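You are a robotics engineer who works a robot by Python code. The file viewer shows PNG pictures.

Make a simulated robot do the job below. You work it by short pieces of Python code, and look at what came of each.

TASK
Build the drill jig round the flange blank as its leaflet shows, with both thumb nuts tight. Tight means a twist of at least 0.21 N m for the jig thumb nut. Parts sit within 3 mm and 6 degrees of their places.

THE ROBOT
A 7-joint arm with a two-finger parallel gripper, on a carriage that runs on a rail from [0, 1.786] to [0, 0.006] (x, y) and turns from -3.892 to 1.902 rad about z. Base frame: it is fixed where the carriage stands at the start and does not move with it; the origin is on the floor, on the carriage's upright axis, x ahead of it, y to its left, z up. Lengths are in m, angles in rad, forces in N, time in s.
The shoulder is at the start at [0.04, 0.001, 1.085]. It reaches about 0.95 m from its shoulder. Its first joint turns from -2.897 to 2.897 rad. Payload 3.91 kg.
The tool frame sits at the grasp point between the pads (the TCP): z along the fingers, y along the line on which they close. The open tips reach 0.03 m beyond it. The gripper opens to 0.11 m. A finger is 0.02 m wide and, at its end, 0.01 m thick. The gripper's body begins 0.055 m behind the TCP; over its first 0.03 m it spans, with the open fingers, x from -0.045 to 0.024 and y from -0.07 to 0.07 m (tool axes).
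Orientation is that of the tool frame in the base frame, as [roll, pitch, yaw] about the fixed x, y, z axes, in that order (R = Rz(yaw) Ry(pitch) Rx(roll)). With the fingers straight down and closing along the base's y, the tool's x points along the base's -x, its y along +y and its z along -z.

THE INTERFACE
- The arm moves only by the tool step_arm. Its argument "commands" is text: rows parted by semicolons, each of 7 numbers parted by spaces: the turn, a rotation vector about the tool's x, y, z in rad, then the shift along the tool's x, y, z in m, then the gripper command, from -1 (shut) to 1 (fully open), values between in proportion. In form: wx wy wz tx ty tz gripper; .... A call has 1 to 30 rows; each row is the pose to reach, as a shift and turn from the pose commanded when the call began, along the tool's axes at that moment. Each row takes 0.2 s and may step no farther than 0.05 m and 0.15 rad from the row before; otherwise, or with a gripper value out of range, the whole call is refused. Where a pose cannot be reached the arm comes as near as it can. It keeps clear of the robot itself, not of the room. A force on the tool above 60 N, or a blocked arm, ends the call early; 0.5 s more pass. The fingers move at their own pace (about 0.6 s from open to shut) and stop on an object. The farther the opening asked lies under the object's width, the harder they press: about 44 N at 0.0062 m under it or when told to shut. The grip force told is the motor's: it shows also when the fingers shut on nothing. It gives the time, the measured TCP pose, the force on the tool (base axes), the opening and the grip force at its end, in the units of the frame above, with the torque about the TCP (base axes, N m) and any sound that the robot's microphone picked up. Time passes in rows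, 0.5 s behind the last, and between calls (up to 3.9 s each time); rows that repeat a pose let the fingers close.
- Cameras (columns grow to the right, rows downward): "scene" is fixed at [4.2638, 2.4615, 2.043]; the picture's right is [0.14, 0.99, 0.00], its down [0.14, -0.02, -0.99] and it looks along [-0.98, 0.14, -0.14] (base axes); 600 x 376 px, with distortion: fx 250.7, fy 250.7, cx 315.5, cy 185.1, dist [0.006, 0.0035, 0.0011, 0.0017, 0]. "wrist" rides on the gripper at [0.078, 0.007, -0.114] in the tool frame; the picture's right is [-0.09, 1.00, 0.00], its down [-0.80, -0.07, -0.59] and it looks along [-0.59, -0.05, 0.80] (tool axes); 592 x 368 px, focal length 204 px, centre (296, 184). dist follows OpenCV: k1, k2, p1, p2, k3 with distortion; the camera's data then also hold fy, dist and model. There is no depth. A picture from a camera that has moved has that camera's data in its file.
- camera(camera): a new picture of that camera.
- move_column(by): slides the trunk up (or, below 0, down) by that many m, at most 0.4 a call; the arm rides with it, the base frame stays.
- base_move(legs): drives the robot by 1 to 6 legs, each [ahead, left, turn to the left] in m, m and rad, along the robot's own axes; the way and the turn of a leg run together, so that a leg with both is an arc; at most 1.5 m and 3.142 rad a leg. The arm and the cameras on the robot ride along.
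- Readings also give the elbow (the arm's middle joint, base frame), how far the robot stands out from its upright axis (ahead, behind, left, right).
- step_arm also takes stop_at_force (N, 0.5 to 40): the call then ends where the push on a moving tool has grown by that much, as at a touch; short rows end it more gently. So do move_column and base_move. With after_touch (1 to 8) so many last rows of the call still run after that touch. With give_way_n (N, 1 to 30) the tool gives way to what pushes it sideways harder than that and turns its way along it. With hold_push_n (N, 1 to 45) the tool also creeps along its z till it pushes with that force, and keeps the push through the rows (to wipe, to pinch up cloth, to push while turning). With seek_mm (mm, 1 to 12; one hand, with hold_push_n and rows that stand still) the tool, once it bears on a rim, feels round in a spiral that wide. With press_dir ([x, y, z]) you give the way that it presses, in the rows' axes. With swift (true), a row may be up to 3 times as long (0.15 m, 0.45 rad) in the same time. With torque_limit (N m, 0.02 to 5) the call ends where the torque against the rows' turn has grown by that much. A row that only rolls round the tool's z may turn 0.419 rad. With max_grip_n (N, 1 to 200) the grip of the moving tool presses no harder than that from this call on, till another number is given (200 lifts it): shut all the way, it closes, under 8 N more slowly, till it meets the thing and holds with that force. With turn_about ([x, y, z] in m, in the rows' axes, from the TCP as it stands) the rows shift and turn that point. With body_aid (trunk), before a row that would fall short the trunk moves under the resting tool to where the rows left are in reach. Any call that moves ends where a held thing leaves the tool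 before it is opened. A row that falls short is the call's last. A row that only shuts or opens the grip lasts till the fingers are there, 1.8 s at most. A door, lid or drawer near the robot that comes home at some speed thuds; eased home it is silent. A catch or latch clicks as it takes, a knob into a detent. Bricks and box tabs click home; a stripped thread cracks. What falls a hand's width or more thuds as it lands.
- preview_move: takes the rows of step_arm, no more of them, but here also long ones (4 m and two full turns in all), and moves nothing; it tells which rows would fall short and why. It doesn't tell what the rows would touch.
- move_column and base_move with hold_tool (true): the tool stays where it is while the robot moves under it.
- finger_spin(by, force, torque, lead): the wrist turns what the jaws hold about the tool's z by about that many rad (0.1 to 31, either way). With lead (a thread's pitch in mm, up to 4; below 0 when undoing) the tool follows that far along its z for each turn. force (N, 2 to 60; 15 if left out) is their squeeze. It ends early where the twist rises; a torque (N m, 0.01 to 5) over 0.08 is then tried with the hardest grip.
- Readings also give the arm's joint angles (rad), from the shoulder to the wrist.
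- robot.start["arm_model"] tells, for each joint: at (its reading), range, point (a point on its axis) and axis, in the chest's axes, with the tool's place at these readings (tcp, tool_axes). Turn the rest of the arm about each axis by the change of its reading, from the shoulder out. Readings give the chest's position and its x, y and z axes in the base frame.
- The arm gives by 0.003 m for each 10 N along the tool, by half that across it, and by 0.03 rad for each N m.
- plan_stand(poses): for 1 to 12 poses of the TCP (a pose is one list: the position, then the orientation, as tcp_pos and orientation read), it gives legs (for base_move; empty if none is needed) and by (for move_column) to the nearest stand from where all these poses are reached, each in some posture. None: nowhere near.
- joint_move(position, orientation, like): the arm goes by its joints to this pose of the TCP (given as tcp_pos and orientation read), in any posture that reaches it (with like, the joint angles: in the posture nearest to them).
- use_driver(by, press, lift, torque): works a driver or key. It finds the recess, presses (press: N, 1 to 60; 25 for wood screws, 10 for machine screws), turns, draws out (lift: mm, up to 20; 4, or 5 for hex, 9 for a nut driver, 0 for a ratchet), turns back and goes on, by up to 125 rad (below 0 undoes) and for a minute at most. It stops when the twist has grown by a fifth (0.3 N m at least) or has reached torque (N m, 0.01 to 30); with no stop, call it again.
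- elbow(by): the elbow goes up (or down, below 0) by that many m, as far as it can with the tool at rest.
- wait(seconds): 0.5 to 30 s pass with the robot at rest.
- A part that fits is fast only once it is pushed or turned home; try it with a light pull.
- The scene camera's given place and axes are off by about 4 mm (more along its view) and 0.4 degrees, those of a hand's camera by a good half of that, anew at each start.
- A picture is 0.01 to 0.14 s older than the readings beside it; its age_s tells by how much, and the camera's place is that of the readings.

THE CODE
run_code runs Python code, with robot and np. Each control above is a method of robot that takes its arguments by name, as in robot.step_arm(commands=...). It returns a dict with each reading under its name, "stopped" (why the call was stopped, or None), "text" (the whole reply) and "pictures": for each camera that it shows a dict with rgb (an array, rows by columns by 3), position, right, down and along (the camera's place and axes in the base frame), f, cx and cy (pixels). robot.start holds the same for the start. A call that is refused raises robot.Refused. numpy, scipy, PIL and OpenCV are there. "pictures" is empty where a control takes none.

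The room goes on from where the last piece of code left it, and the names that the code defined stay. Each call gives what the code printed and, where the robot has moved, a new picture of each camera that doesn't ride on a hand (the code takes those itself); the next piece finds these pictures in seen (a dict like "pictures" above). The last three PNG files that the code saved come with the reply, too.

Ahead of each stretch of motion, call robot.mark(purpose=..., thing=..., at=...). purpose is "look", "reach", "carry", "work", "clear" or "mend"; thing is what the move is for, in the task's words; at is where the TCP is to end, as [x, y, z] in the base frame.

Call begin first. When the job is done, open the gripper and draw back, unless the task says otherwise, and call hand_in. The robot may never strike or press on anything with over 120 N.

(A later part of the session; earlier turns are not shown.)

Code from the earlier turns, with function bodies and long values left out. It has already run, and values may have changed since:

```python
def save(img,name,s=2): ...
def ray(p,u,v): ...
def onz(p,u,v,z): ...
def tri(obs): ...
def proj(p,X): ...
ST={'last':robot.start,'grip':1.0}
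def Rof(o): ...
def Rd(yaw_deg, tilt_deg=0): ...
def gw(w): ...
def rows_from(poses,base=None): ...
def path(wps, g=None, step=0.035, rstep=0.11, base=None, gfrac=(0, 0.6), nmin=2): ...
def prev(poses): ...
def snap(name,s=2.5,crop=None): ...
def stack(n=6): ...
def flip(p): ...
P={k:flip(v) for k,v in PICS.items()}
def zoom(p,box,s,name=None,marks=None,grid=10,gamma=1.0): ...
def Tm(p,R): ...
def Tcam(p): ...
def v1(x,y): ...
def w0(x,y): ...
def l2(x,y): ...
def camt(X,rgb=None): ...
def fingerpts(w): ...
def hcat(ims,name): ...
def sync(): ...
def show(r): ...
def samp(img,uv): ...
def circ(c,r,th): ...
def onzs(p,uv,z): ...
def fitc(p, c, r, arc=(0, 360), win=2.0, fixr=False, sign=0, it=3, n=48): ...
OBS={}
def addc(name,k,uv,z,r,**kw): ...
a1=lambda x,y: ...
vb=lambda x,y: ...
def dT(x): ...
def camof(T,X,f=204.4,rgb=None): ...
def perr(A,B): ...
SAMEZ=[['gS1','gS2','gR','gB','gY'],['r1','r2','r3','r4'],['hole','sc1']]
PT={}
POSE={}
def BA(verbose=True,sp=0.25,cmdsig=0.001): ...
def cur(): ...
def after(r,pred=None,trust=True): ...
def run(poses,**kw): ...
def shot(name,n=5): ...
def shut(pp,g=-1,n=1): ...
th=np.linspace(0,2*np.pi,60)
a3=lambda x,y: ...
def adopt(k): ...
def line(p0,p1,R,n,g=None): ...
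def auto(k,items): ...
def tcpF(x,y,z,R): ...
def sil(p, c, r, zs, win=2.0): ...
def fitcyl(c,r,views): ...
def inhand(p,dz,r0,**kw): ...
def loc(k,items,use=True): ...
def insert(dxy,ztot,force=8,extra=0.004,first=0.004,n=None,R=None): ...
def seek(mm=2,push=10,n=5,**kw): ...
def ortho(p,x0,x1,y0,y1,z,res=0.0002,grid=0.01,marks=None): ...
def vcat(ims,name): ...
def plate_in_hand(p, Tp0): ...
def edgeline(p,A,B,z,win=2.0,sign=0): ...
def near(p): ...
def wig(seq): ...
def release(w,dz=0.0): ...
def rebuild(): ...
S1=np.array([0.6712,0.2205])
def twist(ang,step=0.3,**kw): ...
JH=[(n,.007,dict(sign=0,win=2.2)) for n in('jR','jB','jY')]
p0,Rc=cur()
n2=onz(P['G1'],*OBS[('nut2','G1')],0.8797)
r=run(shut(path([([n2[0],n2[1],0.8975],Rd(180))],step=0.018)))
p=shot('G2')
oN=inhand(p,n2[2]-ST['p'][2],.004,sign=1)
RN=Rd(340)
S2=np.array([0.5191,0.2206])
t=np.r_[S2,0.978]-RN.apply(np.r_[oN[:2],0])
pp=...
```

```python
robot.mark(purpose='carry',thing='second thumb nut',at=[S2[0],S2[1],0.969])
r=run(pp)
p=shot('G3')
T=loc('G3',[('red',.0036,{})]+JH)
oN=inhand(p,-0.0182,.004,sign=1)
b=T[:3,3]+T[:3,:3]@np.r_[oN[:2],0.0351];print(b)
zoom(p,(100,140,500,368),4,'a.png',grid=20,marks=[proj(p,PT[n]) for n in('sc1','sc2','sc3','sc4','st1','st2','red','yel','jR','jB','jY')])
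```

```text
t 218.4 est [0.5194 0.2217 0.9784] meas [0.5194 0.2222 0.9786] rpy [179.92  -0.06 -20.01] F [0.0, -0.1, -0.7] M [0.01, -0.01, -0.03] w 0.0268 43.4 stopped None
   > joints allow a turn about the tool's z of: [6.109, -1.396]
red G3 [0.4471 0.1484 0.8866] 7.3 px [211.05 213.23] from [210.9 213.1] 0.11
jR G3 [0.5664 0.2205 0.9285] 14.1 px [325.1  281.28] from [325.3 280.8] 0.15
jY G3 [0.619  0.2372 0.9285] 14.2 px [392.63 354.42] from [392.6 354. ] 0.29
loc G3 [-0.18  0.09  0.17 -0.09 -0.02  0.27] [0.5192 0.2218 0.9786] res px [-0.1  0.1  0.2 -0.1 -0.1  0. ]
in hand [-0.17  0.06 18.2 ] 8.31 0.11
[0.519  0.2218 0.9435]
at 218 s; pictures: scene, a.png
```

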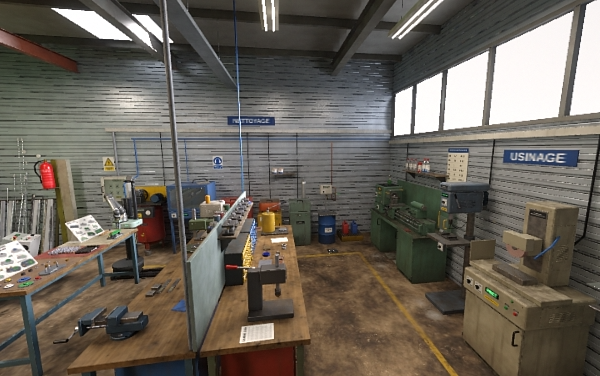

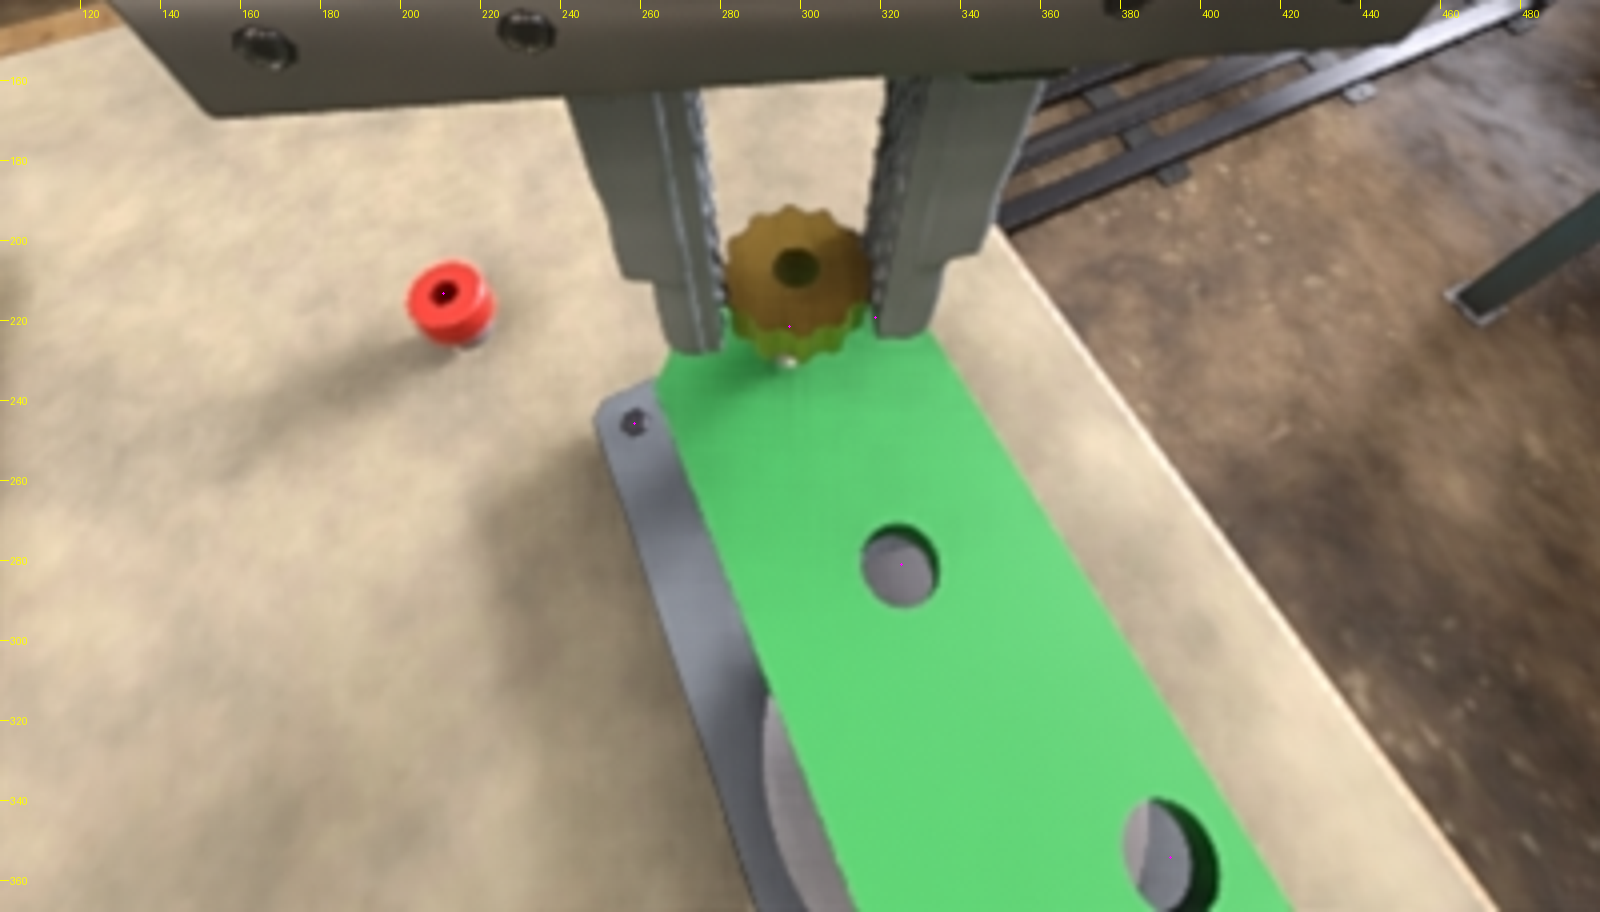

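```python
r=insert(S2-b[:2],b[2]-0.9375,force=5,extra=0.008,first=0.002,n=5)
p=shot('G4');T=loc('G4',[('red',.0036,{}),('sc2',.0036,{})]+JH);b=T[:3,3]+T[:3,:3]@np.r_[oN[:2],0.0351];print(b)
if b[2]<0.9355:
    robot.mark(purpose='work',thing='second thumb nut',at=[S2[0],S2[1],0.9638])
    r=twist(4.19,hold_push_n=5,torque_limit=0.3,turn_about=[float(oN[0]),float(oN[1]),0])
    p=shot('G5');T=loc('G5',[('sc4',.0036,{}),('red',.0036,{})]+JH);print(T[:3,3]+T[:3,:3]@np.r_[oN[:2],0.0351])
zoom(p,(40,150,440,330),4,'a.png',grid=20)
```

```text
seat z 0.9726000569916344
t 220.3 est [0.5189 0.2208 0.9698] meas [0.5189 0.2208 0.9698] rpy [-179.97   -0.02  -20.11] F [0.5, 0.4, 0.8] M [0.09, 0.04, -0.01] w 0.0268 43.9 stopped stopped in row 6: the force on the tool changed by as much as was asked; the commanded pose now lies on the row's line, as far along as the tool got
   > joints allow a turn about the tool's z of: [6.109, -1.396]
   > stopped in row 6: the force on the tool changed by as much as was asked; the commanded pose now lies on the row's line, as far along as the tool got
red G4 [0.4457 0.1485 0.8866] 7.4 px [208.85 208.54] from [208.9 209.5] 0.1
sc2 G4 [0.5003 0.1849 0.8791] 7.1 px [258.31 241.65] from [258.2 242.7] 0.24
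jR G4 [0.5652 0.221  0.9285] 14.2 px [327.75 276.7 ] from [328.2 278.2] 0.11
jY G4 [0.6179 0.2378 0.9285] 14.3 px [399.72 352.87] from [400.2 355.1] 0.3
loc G4 [ 0.92 -0.29 -0.23 -0.11 -0.11  0.05] [0.5198 0.2205 0.9696] res px [ 0.   0.  -0.2  0.1  0.2 -0.1 -0.1  0. ]
[0.5197 0.2205 0.9345]
t 223.5 est [0.519  0.2208 0.968 ] meas [0.519  0.2208 0.968 ] rpy [179.91  -0.   100.19] F [0.9, 2.1, 2.1] M [-0.01, 0.02, 0.04] w 0.0268 44.0 stopped None
   > joints allow a turn about the tool's z of: [1.92, -5.585]
sc4 G5 [0.5013 0.2561 0.8791] 7.0 px [314.83 282.83] from [315.  282.9] 0.21
red G5 [0.4468 0.1486 0.8866] 7.2 px [365.79 185.4 ] from [365.7 185.2] 0.22
jR G5 [0.5656 0.2204 0.9285] 14.2 px [242.35 215.31] from [241.5 215.6] 0.26
jB G5 [0.6184 0.2036 0.9285] 13.8 px [188.35 193.48] from [187.6 194.1] 0.19
jY G5 [0.6184 0.2368 0.9285] 13.9 px [171.39 228.45] from [170.5 229. ] 0.13
loc G5 [ 0.27  0.44  0.38 -0.28  0.52  1.49] [0.5193 0.2212 0.9684] res px [ 0.3 -0.3  0.  -0.2 -0.3  0.  -0.   0.3 -0.   0.1]
[0.5194 0.2211 0.9333]
at 223 s; pictures: scene, a.png
```

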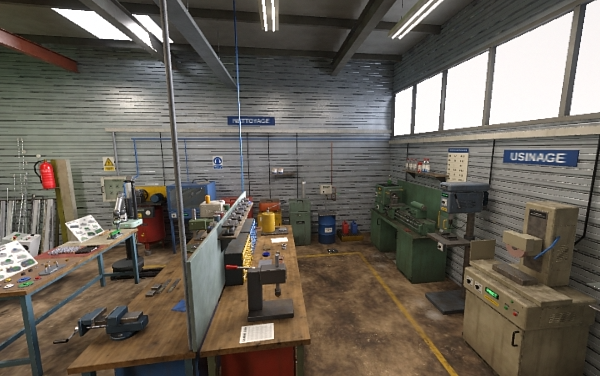

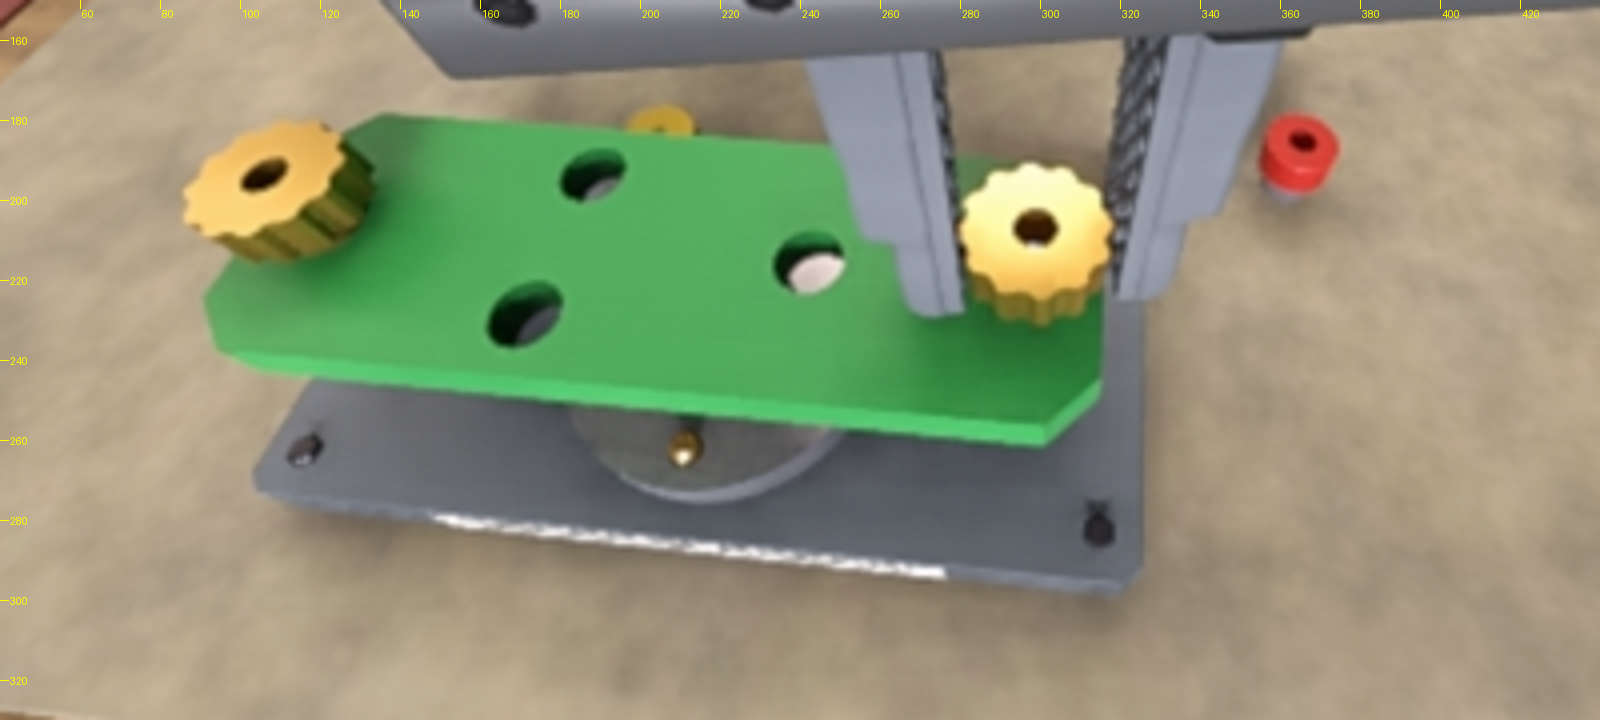

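```python
r=robot.finger_spin(by=31,force=15,torque=0.3,lead=1.25);after(r)
if not r['stopped']:
    r=robot.finger_spin(by=12,force=15,torque=0.3,lead=1.25);after(r)
ST['grip']=gw(r['width'])
p=shot('G6');zoom(p,(20,150,570,368),3,'a.png',grid=20,marks=[proj(p,PT[n]) for n in('sc1','sc2','sc3','sc4','st1','st2','red','yel','jR','jB','jY')])
```

```text
t 289.9 est [0.5191 0.2197 0.9644] meas [0.5191 0.2197 0.9644] rpy [-179.13   -0.43    9.38] F [0.2, -0.3, 0.9] M [0.02, -0.02, -0.03] w 0.0424 0.0 stopped None
   > mean force: [0.08, 0.07, 0.16]
   > fingers rolled: 20.42
   > strokes: 8
t 346.9 est [0.5185 0.221  0.9641] meas [0.5185 0.221  0.9641] rpy [179.66  -0.77 108.49] F [-0.4, 0.0, -0.5] M [0.0, -0.01, -0.01] w 0.0423 0.0 stopped the twist at the wrist rose to the torque asked for
   > mean force: [-0.07, -0.14, -0.17]
   > fingers rolled: 10.751
   > strokes: 6
   > stopped: the twist at the wrist rose to the torque asked for
at 347 s; pictures: scene, a.png
```

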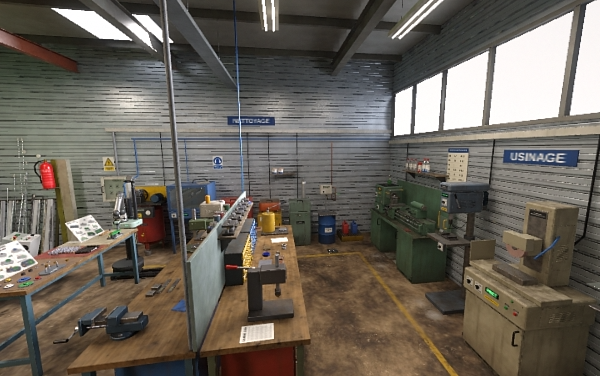

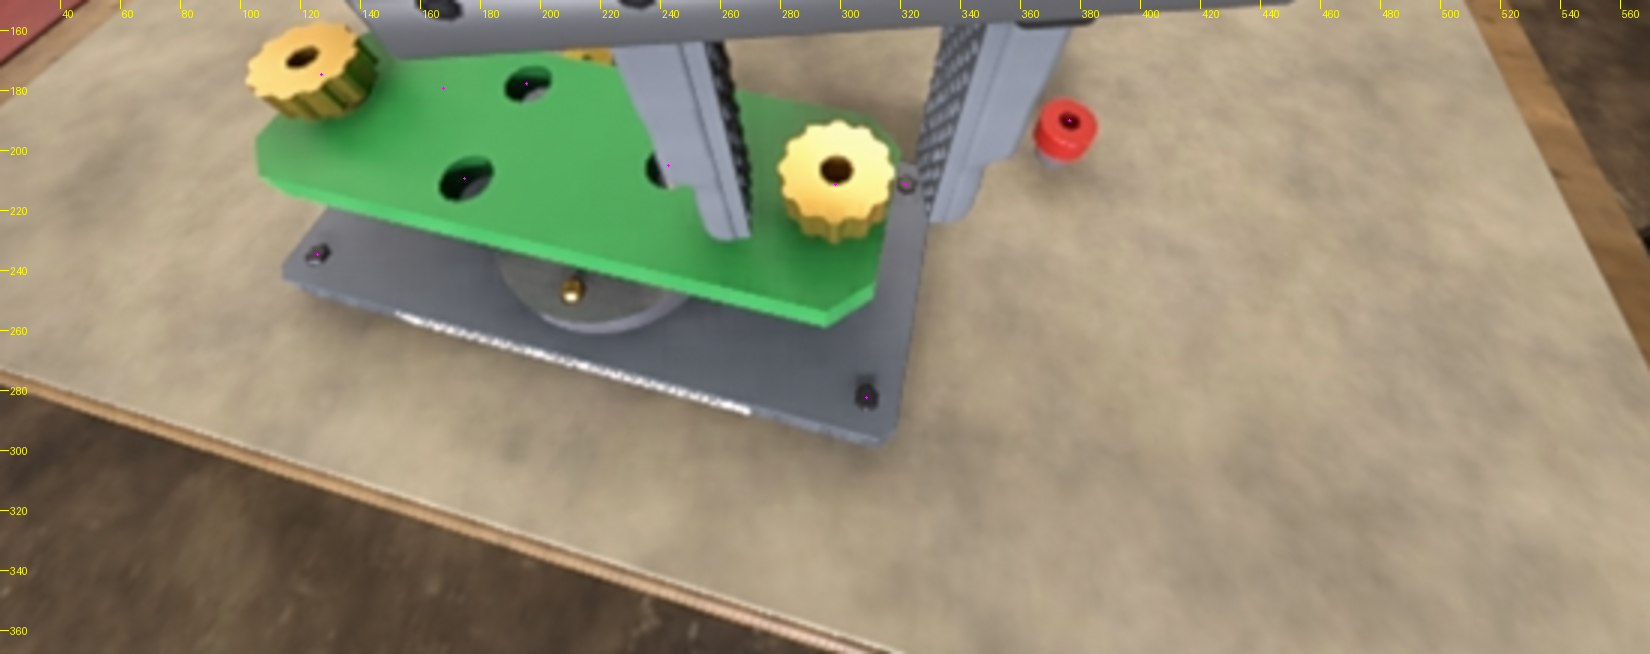

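```python
T=loc('G6',[('sc4',.0036,{}),('sc3',.0036,{}),('red',.0036,{})]+JH[1:])
def axisz(k,S,z0,r0=.004,sign=1):
    p=P[k];c,r_,px,rms,e=fitc(p,np.r_[S,z0],r0,sign=sign);o,d=ray(p,*px)
    t=((np.array(S)-o[:2])@d[:2])/(d[:2]@d[:2]);X=o+t*d;print(k,'z',X[2].round(4),'miss mm',((X[:2]-S)*1000).round(2),round(r_*2000,1),round(rms,2));return px
a=axisz('F7',S1,0.9455);b=axisz('G5',S1,0.9455);c=axisz('G6',S1,0.9455);print(tri([(P['F7'],*a),(P['G5'],*b),(P['G6'],*c)]))
axisz('G6',S2,0.9455);axisz('G5',S2,0.951);axisz('G4',S2,0.952);axisz('F5',S1,0.950);axisz('F4',S1,0.951)
hcat([zoom(P['F7'],(270,180,330,245),12,gamma=0.6),zoom(P['G6'],(270,180,330,245),12,gamma=0.6)],'a.png')
print(ST['last']['text'])
```

```text
sc4 G6 [0.501  0.2563 0.8791] 7.0 px [308.96 282.46] from [308.8 282.4] 0.3
sc3 G6 [0.6893 0.2562 0.8791] 7.2 px [125.96 234.67] from [125.8 234.7] 0.55
red G6 [0.4468 0.1484 0.8866] 7.4 px [376.52 190.35] from [376.4 190.2] 0.11
jB G6 [0.6184 0.2039 0.9285] 13.7 px [196.16 177.73] from [195.5 178. ] 0.42
jY G6 [0.6182 0.2372 0.9285] 13.9 px [175.58 209.35] from [174.8 209.4] 0.12
loc G6 [ 0.27  0.15  0.2  -0.32  0.48  0.26] [0.5188 0.2212 0.9643] res px [ 0.2 -0.1  0.3 -0.1  0.1 -0.  -0.2  0.3 -0.3 -0. ]
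F7 z 0.9451 miss mm [0.08 0.04] 8.0 0.12
G5 z 0.9455 miss mm [0.01 0.01] 7.8 0.15
G6 z 0.9454 miss mm [-0.   -0.01] 7.6 0.2
(array([0.6712, 0.2205, 0.9454]), [0.0001, 0.0001, 0.0001])
G6 z 0.9452 miss mm [0.05 0.01] 7.9 0.09
G5 z 0.9496 miss mm [0.34 0.02] 7.7 0.28
G4 z 0.9504 miss mm [0.08 0.16] 8.1 0.12
F5 z 0.9494 miss mm [-0.04 -0.  ] 7.9 0.1
F4 z 0.9503 miss mm [0.02 0.04] 8.2 0.09
t: 346.9
tcp_pos: [0.5186, 0.2211, 0.964]
orientation: [3.135, -0.014, 1.893]
ft_force: [-0.4, 0.0, -0.5]
mean force: [-0.07, -0.14, -0.17]
moment: [0.0, -0.01, -0.01]
width: 0.0423
finger_force: 0.0
joint angles: [-0.616, 0.578, -0.253, 1.752, 0.206, 0.829, 1.513]
elbow: [0.2391, 0.133, 1.3849]
trunk travel left (down, up): [-0.53, 0.06]
robot x, y, heading: [0.0043, 0.0025, 0.002]
stands out: [0.579, 0.209, 1.994, 0.209]
chest position: [0.0002, 0.0007, 1.0857]
chest axes: [[1.0, 0.0, 0.0], [0.0, 1.0, 0.0], [0.0, 0.0, 1.0]]
fingers rolled: 10.751
strokes: 6
stopped: the twist at the wrist rose to the torque asked for
at 347 s; pictures: a.png
```

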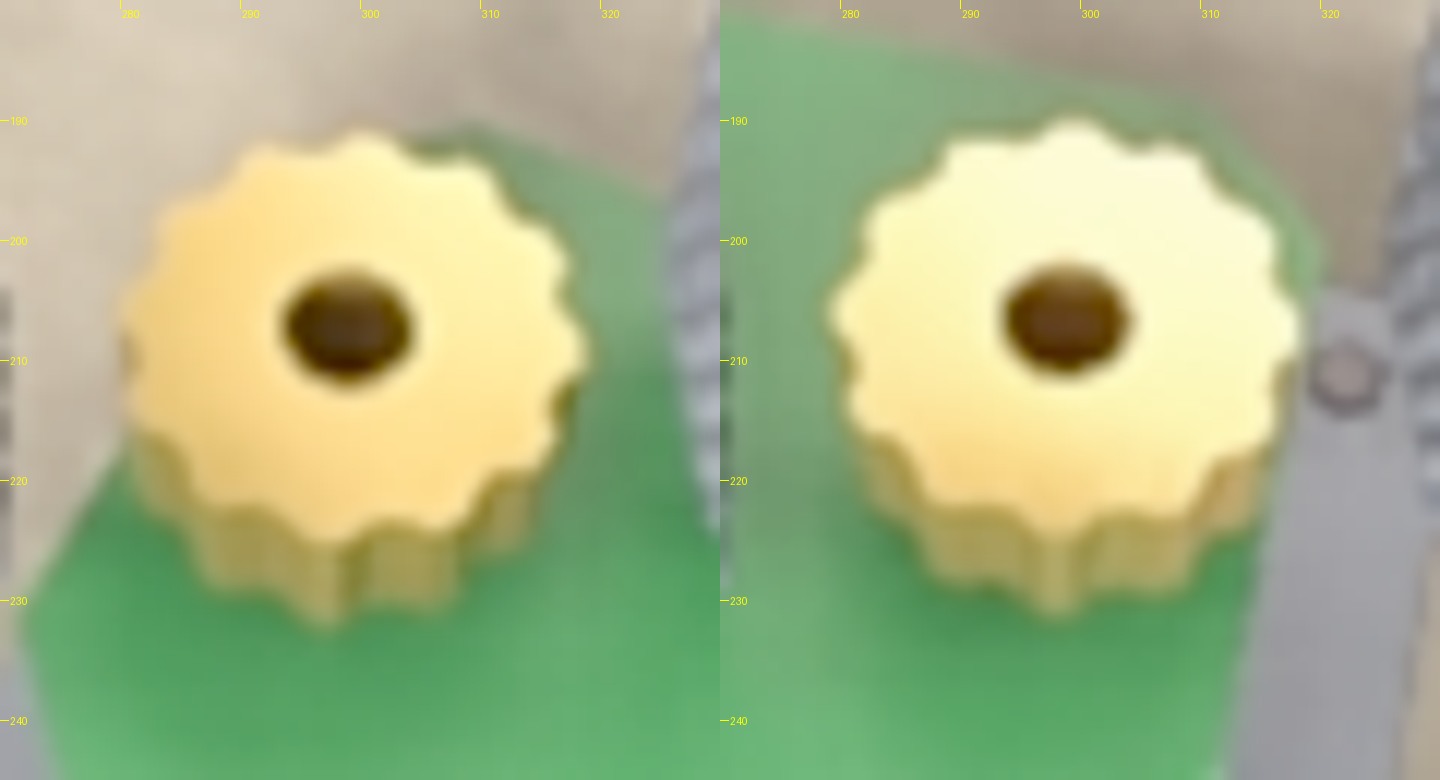

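```python
PT['N1']=np.r_[S1,0.9453];PT['N2']=np.r_[S2,0.9453]
p0,Rc=cur();ye=PT['yel'].copy()
robot.mark(purpose='reach',thing='yellow bush',at=[ye[0],ye[1]-0.0015,0.907])
r=run(path([(p0+[0.001,-0.002,0.026],Rd(107)),([0.575,0.175,0.992],Rd(99)),([0.627,0.159,0.968],Rd(91)),([ye[0],ye[1]-0.002,0.935],Rd(90))],g=gw(0.038),step=0.03,gfrac=(0.4,0.8)))
p=shot('H1');zoom(p,(150,150,550,368),4,'a.png',grid=20,marks=[proj(p,PT[n]) for n in('N1','N2','red','yel','jR','jB','jY')])
```

```text
t 349.1 est [0.6349 0.1609 0.9349] meas [0.6348 0.161  0.9348] rpy [179.99   0.22  90.03] F [-0.1, -0.4, 0.2] M [0.01, -0.02, 0.01] w 0.0383 0.1 stopped None
   > joints allow a turn about the tool's z of: [1.745, -5.411]
at 349 s; pictures: scene, a.png
```

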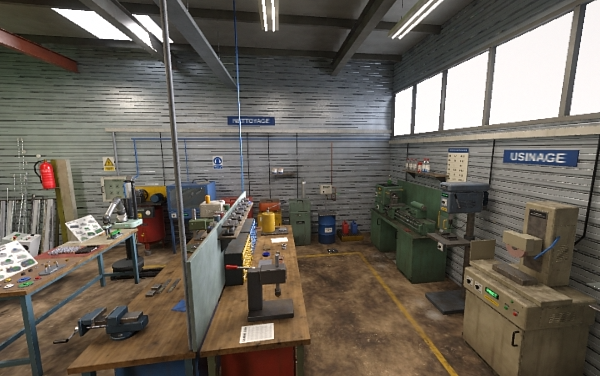

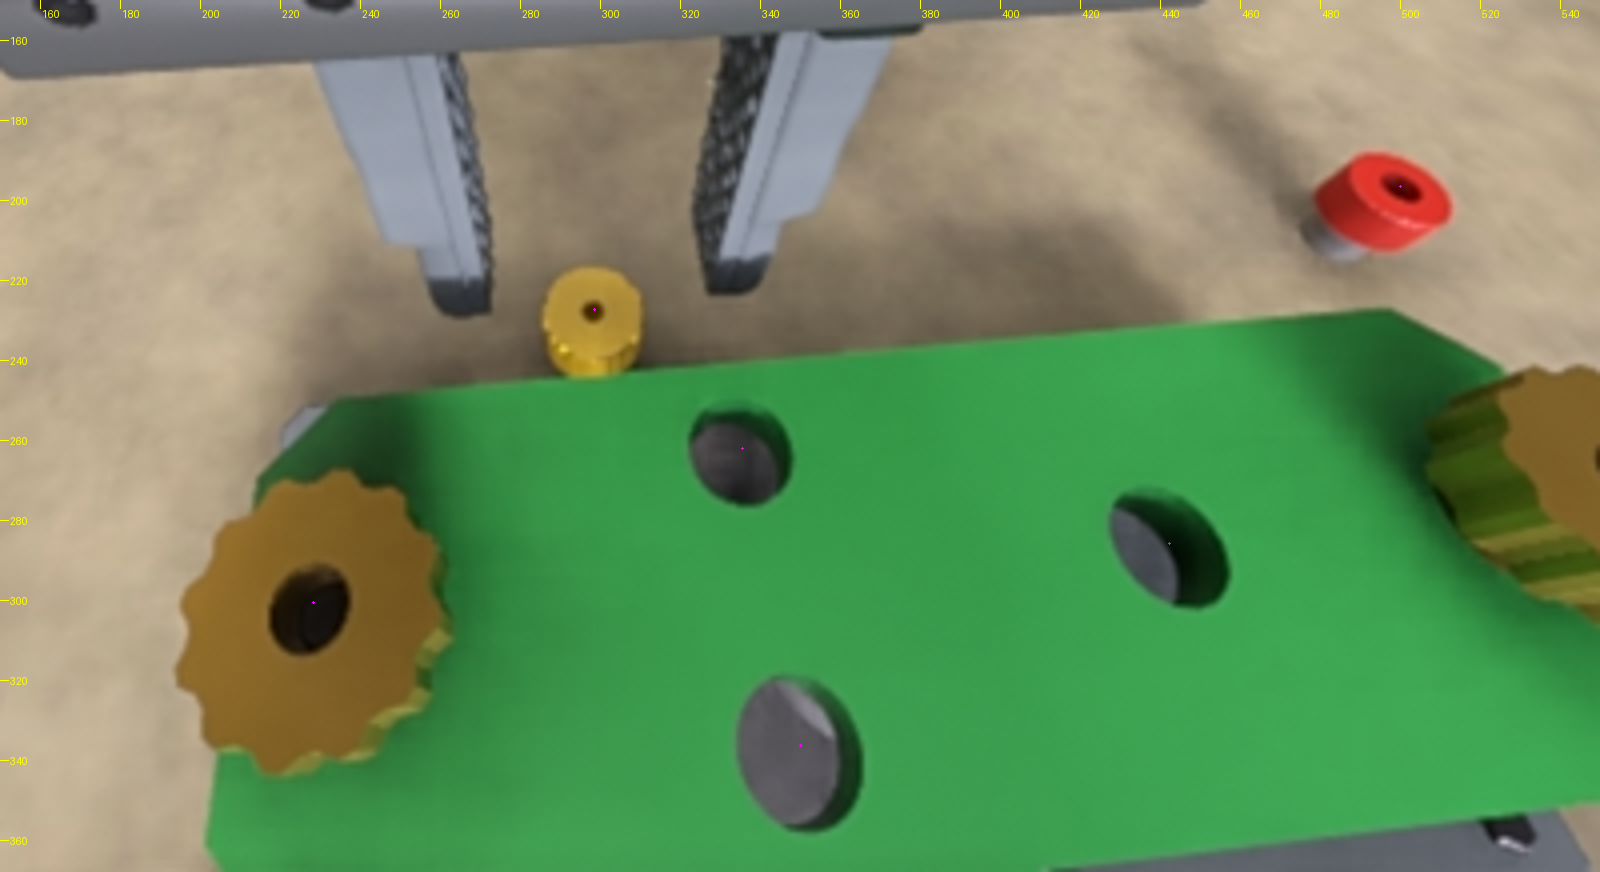

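```python
auto('H1',[('yel',.002,dict(win=1.5)),('red',.0036,{}),('N1',.004,dict(win=3))]+[(n,.007,dict(sign=0,win=3)) for n in('jR','jB','jY')])
for k in('F7','G5','G6'): auto(k,[('N1',.004,{})])
auto('G6',[('N2',.004,{})]);SAMEZ+= [['jR','jB','jY'],['N1','N2']]
rebuild();print(POSE['H1'][:3,3],{n:PT[n] for n in('yel','jR','jB','jY','N1','N2','red','blue')})
adopt('H1');ye=PT['yel'].copy()
r=run(shut(path([([ye[0],ye[1]-0.0015,0.907],Rd(90))],step=0.015)))
p=shot('H2');oY=inhand(p,ye[2]-ST['p'][2],.002,sign=1,win=1.5)
zoom(p,(230,150,370,270),8,'a.png',gamma=0.9,marks=[proj(p,circ(ye,.002,th))])
```

```text
yel H1 [0.6354 0.1632 0.8865] 4.4 px [298.33 227.96] from [298.7 227.4] 0.08
red H1 [0.4471 0.1486 0.8866] 7.7 px [500.3  196.94] from [500.2 196.6] 0.14
N1 H1 [0.6716 0.221  0.9453] 8.4 px [227.43 301.99] from [228.5 300.6] 0.18
jR H1 [0.5664 0.221  0.9285] 14.2 px [442.12 286.32] from [442.3 285.9] 0.17
jB H1 [0.6192 0.2045 0.9285] 14.3 px [335.11 262.64] from [335.7 262.1] 0.11
jY H1 [0.6191 0.2377 0.9285] 14.3 px [349.88 337.6 ] from [350.2 336.5] 0.23
N1 F7 [0.6712 0.2206 0.9453] 8.0 px [299.04 207.32] from [299.2 207.2] 0.12
N1 G5 [0.6715 0.2204 0.9453] 7.8 px [106.25 193.74] from [106.5 193.9] 0.15
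N1 G6 [0.6713 0.2205 0.9453] 7.6 px [121.01 169.22] from [121.  169.3] 0.2
N2 G6 [0.5191 0.2207 0.9453] 7.9 px [298.84 206.67] from [298.9 206.6] 0.09
X [ 0.0738  0.0086 -0.1106] rot [ 0.0006  0.0012 -0.002 ] pad [0.0009 0.0096] rms 0.08517115222012189
bad {}
[0.6345 0.1604 0.9347] {'yel': array([0.6351, 0.1629, 0.8866]), 'jR': array([0.566 , 0.2205, 0.9283]), 'jB': array([0.6188, 0.204 , 0.9283]), 'jY': array([0.6187, 0.2373, 0.9283]), 'N1': array([0.6713, 0.2205, 0.9453]), 'N2': array([0.5191, 0.2207, 0.9453]), 'red': array([0.4468, 0.1483, 0.8866]), 'blue': array([ 0.3188, -0.013 ,  0.8875])}
t 350.5 est [0.6354 0.1614 0.9069] meas [0.6362 0.1614 0.9067] rpy [179.99  -0.32  90.03] F [0.6, 0.0, -0.2] M [0.0, 0.01, -0.02] w 0.0194 44.2 stopped None
   > joints allow a turn about the tool's z of: [1.745, -5.411]
in hand [ 0.45  0.05 20.35] 4.41 0.08
at 351 s; pictures: scene, a.png
```

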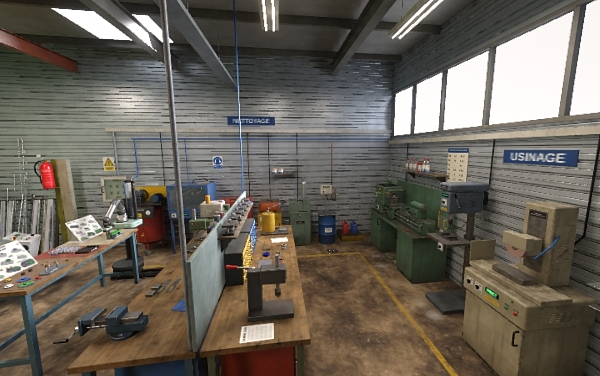

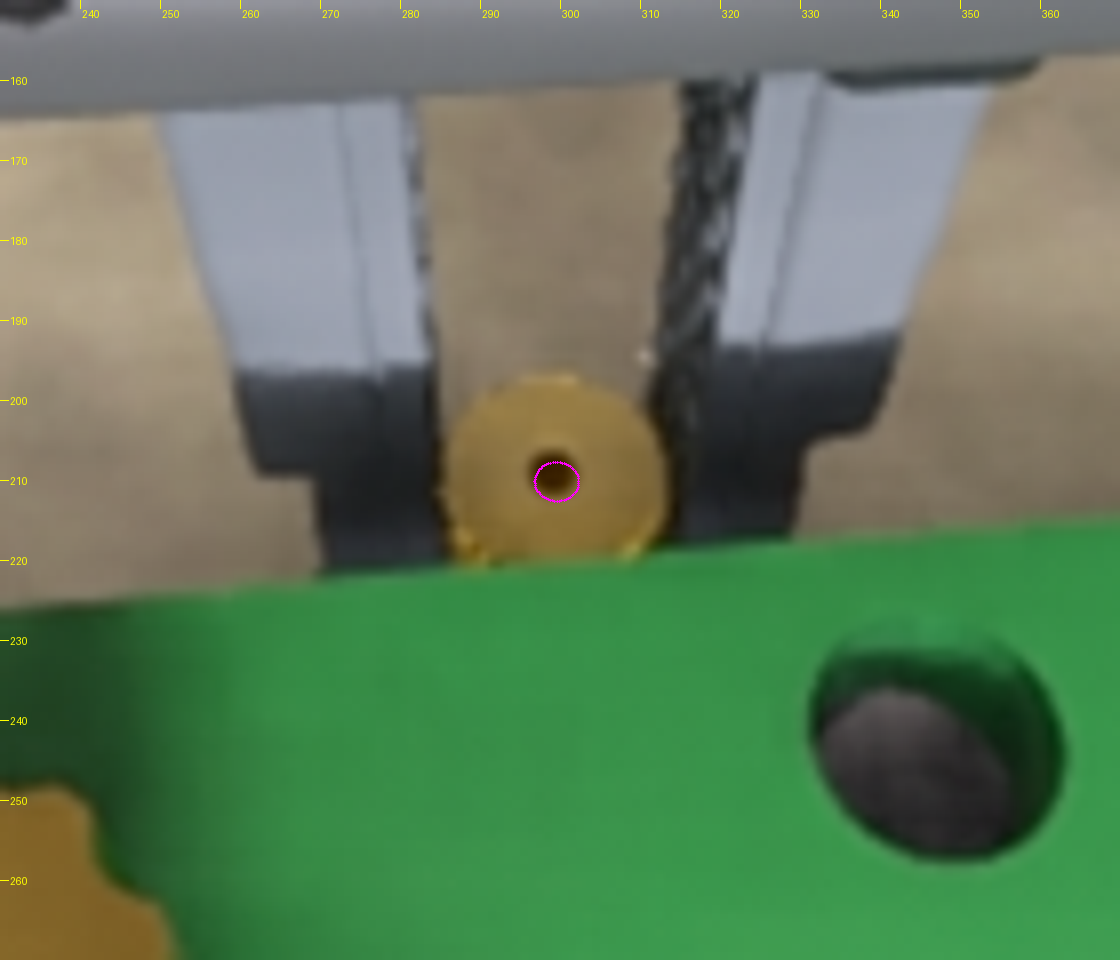

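```python
T=loc('H2',[('red',.0036,{}),('N1',.004,dict(win=3))]+[(n,.007,dict(sign=0,win=3)) for n in('jR','jY')])
dzY=ye[2]-ST['p'][2];oY=inhand(P['H2'],dzY,.002,sign=1,win=1.5);LB=0.0238
h=PT['jY'].copy();t=np.r_[h[:2],0.9335+oY[2]+LB]-Rd(90).apply(np.r_[oY[:2],0])
robot.mark(purpose='carry',thing='yellow bush',at=list(t-[0,0,0.017]))
r=run(path([([0.635,0.161,0.945],Rd(90)),([0.63,0.175,0.987],Rd(90)),([0.62,0.226,0.99],Rd(90)),(t,Rd(90))],step=0.025))
p=shot('H3')
T=loc('H3',[('N1',.004,{}),('N2',.004,{}),('sc3',.0036,{}),('sc4',.0036,{}),('jR',.007,dict(sign=0))])
oY=inhand(p,dzY,.002,sign=1,win=1.5);b=T[:3,3]+T[:3,:3]@(oY+[0,0,LB]);print(b,h)
zoom(p,(200,150,480,310),6,'a.png',marks=[proj(p,circ(h,.007,th)),proj(p,circ(b,.007,th)[::2])])
```

```text
red H2 [0.4461 0.1477 0.8866] 7.8 px [527.97 176.51] from [527.7 177.1] 0.13
N1 H2 [0.6708 0.22   0.9453] 8.6 px [209.02 285.92] from [207.4 288. ] 0.11
jR H2 [0.5652 0.22   0.9283] 14.3 px [481.76 269.77] from [480.7 271.2] 0.13
jY H2 [0.6181 0.2368 0.9283] 14.4 px [369.02 333.07] from [367.8 335. ] 0.18
loc H2 [ 0.52  0.5  -0.26 -0.21  0.38  0.05] [0.6359 0.1619 0.9067] res px [ 0.1 -0.   0.   0.  -0.1 -0.1  0.   0. ]
in hand [ 0.59  0.06 20.09] 4.41 0.08
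t 352.5 est [0.6186 0.2366 0.9778] meas [0.6185 0.2365 0.9783] rpy [179.98   0.1   90.  ] F [0.5, 0.0, -0.1] M [0.01, 0.05, 0.01] w 0.0194 44.0 stopped None
   > joints allow a turn about the tool's z of: [1.571, -5.411]
N1 H3 [0.6711 0.2206 0.9453] 7.7 px [232.79 203.77] from [232.6 203.8] 0.11
N2 H3 [0.5193 0.2208 0.9453] 8.1 px [413.46 190.76] from [413.7 190.7] 0.1
sc3 H3 [0.6891 0.2564 0.8792] 6.9 px [227.3  272.52] from [227.1 272.4] 0.42
sc4 H3 [0.5014 0.2564 0.8792] 6.8 px [415.48 255.53] from [415.7 255.5] 0.55
jR H3 [0.5661 0.2207 0.9283] 14.0 px [354.82 204.93] from [354.9 204.8] 0.14
loc H3 [ 0.05  0.13  0.38 -0.07  0.04 -0.12] [0.6187 0.2367 0.9782] res px [-0.   0.1  0.   0.  -0.1 -0.1  0.1 -0.   0.  -0.1]
in hand [ 0.54  0.04 20.09] 4.54 0.1
[0.6187 0.2372 0.9343] [0.6187 0.2373 0.9283]
at 353 s; pictures: scene, a.png
```

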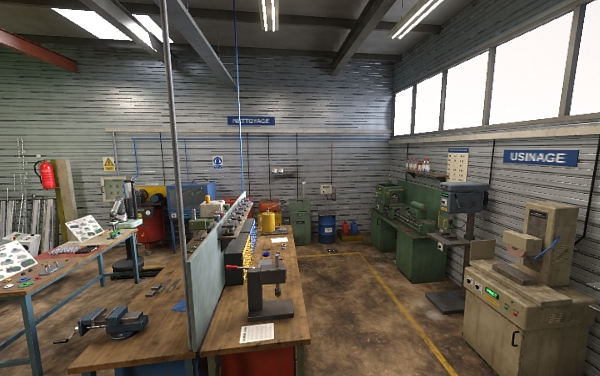

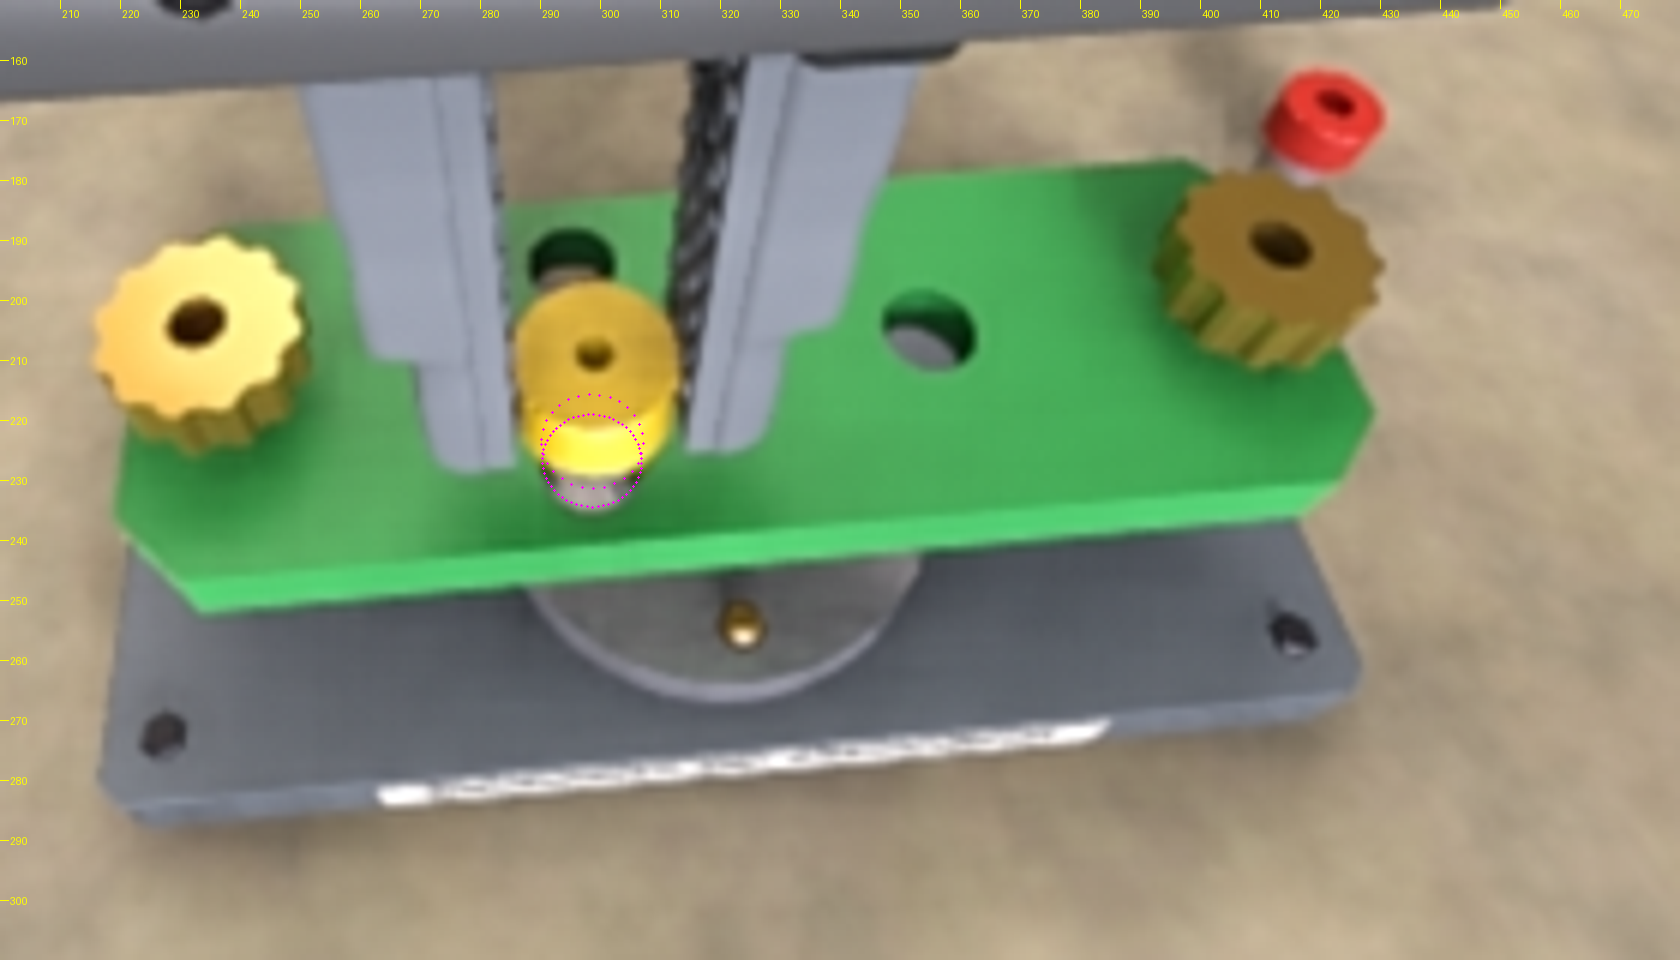

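```python
r=insert(h[:2]-b[:2],b[2]-(0.9283-0.012),force=14,extra=0.006,first=0.002)
p=shot('H4')
T=loc('H4',[('N1',.004,{}),('N2',.004,{}),('sc3',.0036,{}),('sc4',.0036,{}),('jR',.007,dict(sign=0))])
px=axisz('H4',h[:2],T[2,3]+dzY,r0=.0022)
zoom(p,(200,150,480,310),6,'a.png')
```

```text
seat z 0.9601860276082664
t 354.0 est [0.6186 0.2376 0.9596] meas [0.6186 0.2376 0.9596] rpy [179.92   0.01  90.1 ] F [-2.3, -0.1, 13.1] M [0.01, 0.17, 0.0] w 0.0194 43.9 stopped None
   > joints allow a turn about the tool's z of: [1.571, -5.411]
N1 H4 [0.6709 0.2215 0.9453] 7.9 px [226.97 190.98] from [226.7 189.9] 0.15
N2 H4 [0.5195 0.2215 0.9453] 8.2 px [424.07 177.31] from [424.2 176.5] 0.26
sc3 H4 [0.6891 0.2571 0.8792] 6.8 px [221.96 266.86] from [221.8 266. ] 0.48
sc4 H4 [0.5016 0.2572 0.8792] 7.0 px [424.47 249.36] from [424.5 248.5] 0.56
jR H4 [0.5661 0.2215 0.9283] 13.9 px [359.85 193.58] from [359.7 192.6] 0.14
loc H4 [ 0.07 -0.52  0.61 -0.17 -0.01 -0.12] [0.6187 0.237  0.9602] res px [-0.1 -0.   0.1  0.2  0.  -0.   0.  -0.1 -0.1 -0. ]
H4 z 0.9397 miss mm [-0.03  0.  ] 4.6 0.07
at 354 s; pictures: scene, a.png
```

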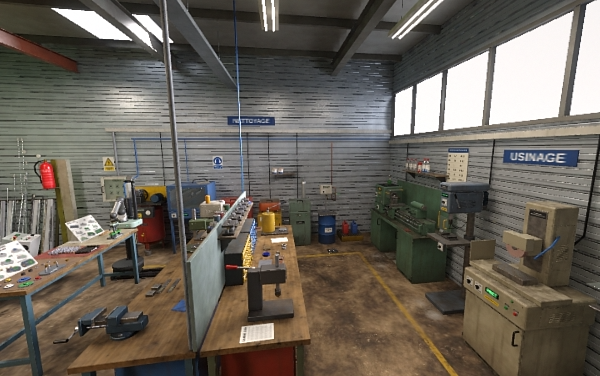

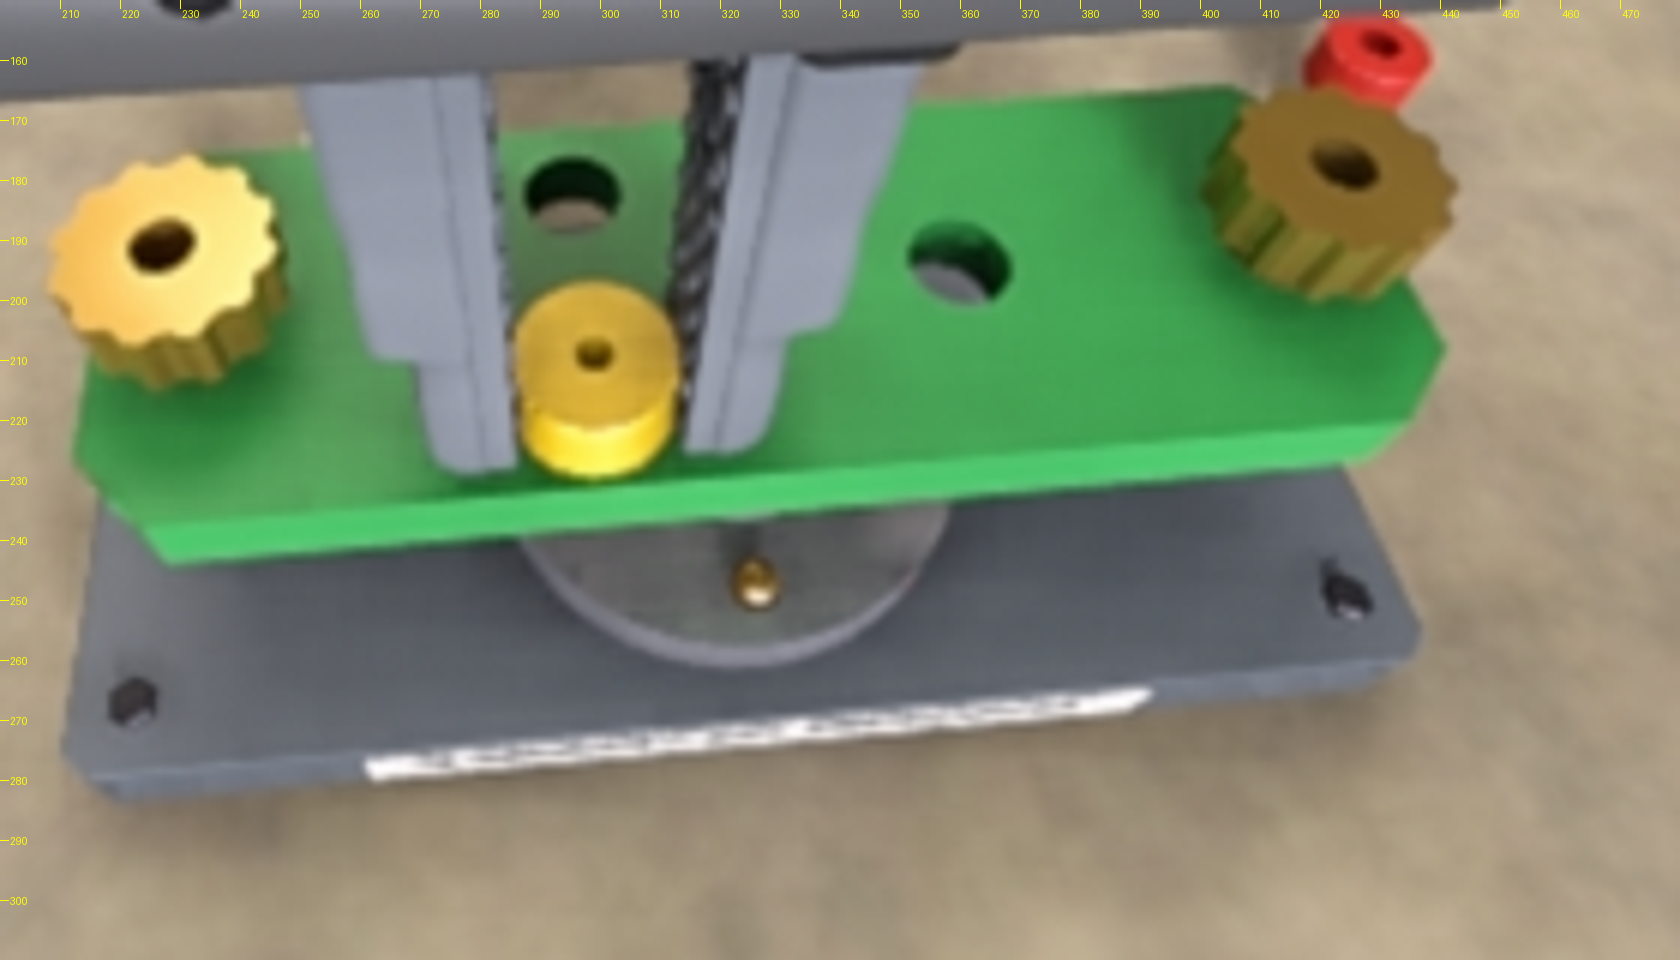

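```python
def unpress_release(w,dz):
    p0,Rc=cur();r=robot.step_arm(commands=rows_from([(p0+[0,0,dz],Rc,ST['grip']),(p0+[0,0,dz],Rc,gw(w))]));ST['grip']=gw(w)
    return after(r,None)
p0,Rc=cur();bl=PT['blue'].copy();bl=onz(P['A1'],*OBS[('blue','A1')],0.8866);print(bl,onz(P['L2'],*OBS[('blue','L2')],0.8866))
robot.mark(purpose='clear',thing='yellow bush',at=list(p0+[0,0,0.03]))
r=unpress_release(0.034,0.0055)
p0,Rc=cur()
pp=path([(p0+[-0.001,-0.001,0.026],Rd(90)),([0.53,0.15,1.0],Rd(90)),([0.345,0.005,0.972],Rd(90)),([bl[0],bl[1],0.935],Rd(90))],g=gw(0.037),step=0.04)
prev(pp+[(np.array([bl[0],bl[1],0.907]),Rd(90),0)])
```

```text
[ 0.3177 -0.0136  0.8866] [ 0.318  -0.0137  0.8866]
t 354.7 est [0.6189 0.237  0.9593] meas [0.6189 0.237  0.9593] rpy [180.    -0.02  90.11] F [0.0, 0.1, -0.5] M [0.01, 0.0, 0.01] w 0.0343 0.1 stopped None
   > joints allow a turn about the tool's z of: [1.571, -5.411]
15 would fall short: row 15 (row 15: joint 4 at its end (1 is at the shoulder); short by 0.019 m and 0.0 rad; the last pose is in reach with the trunk moved by -0.05 m; with body_aid the robot looks for a place from which the rows are in reach)
at 355 s; pictures: scene
```

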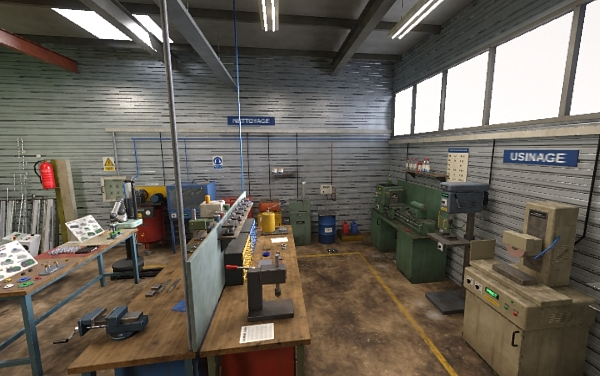

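```python
RB=Rd(65,10);tip=lambda x,y,z,R:np.array([x,y,z])-R.apply([0,0,0.03])
gB_=tip(bl[0],bl[1],0.878,RB)
pp=path([(p0+[-0.001,-0.001,0.026],Rd(90)),([0.53,0.15,1.0],Rd(81,3)),([0.35,0.012,0.972],Rd(68,9)),(gB_+[0,0,0.028],RB)],g=gw(0.037),step=0.04)
rr=robot.preview_move(commands=rows_from(pp+[(gB_,RB,0)]));print(rr['text'])
if 'every row' in rr['text']:
    robot.mark(purpose='reach',thing='blue bush',at=list(gB_))
    r=run(pp);print(r['joint angles'])
    p=shot('I1');zoom(p,(0,140,592,368),3,'a.png',grid=20,marks=[proj(p,PT[n]) for n in('r1','r2','r3','r4','red')]+[proj(p,bl)])
```

```text
every row is in reach
t 357.8 est [ 0.3195 -0.0093  0.9363] meas [ 0.3194 -0.0095  0.9366] rpy [179.96  10.06  65.11] F [-0.6, 0.6, 0.1] M [0.0, 0.02, 0.01] w 0.0366 0.1 stopped None
   > joints allow a turn about the tool's z of: [2.094, -6.283]
[-0.679, 0.246, -0.646, 2.517, -0.017, 0.506, 2.063]
at 358 s; pictures: scene, a.png
```

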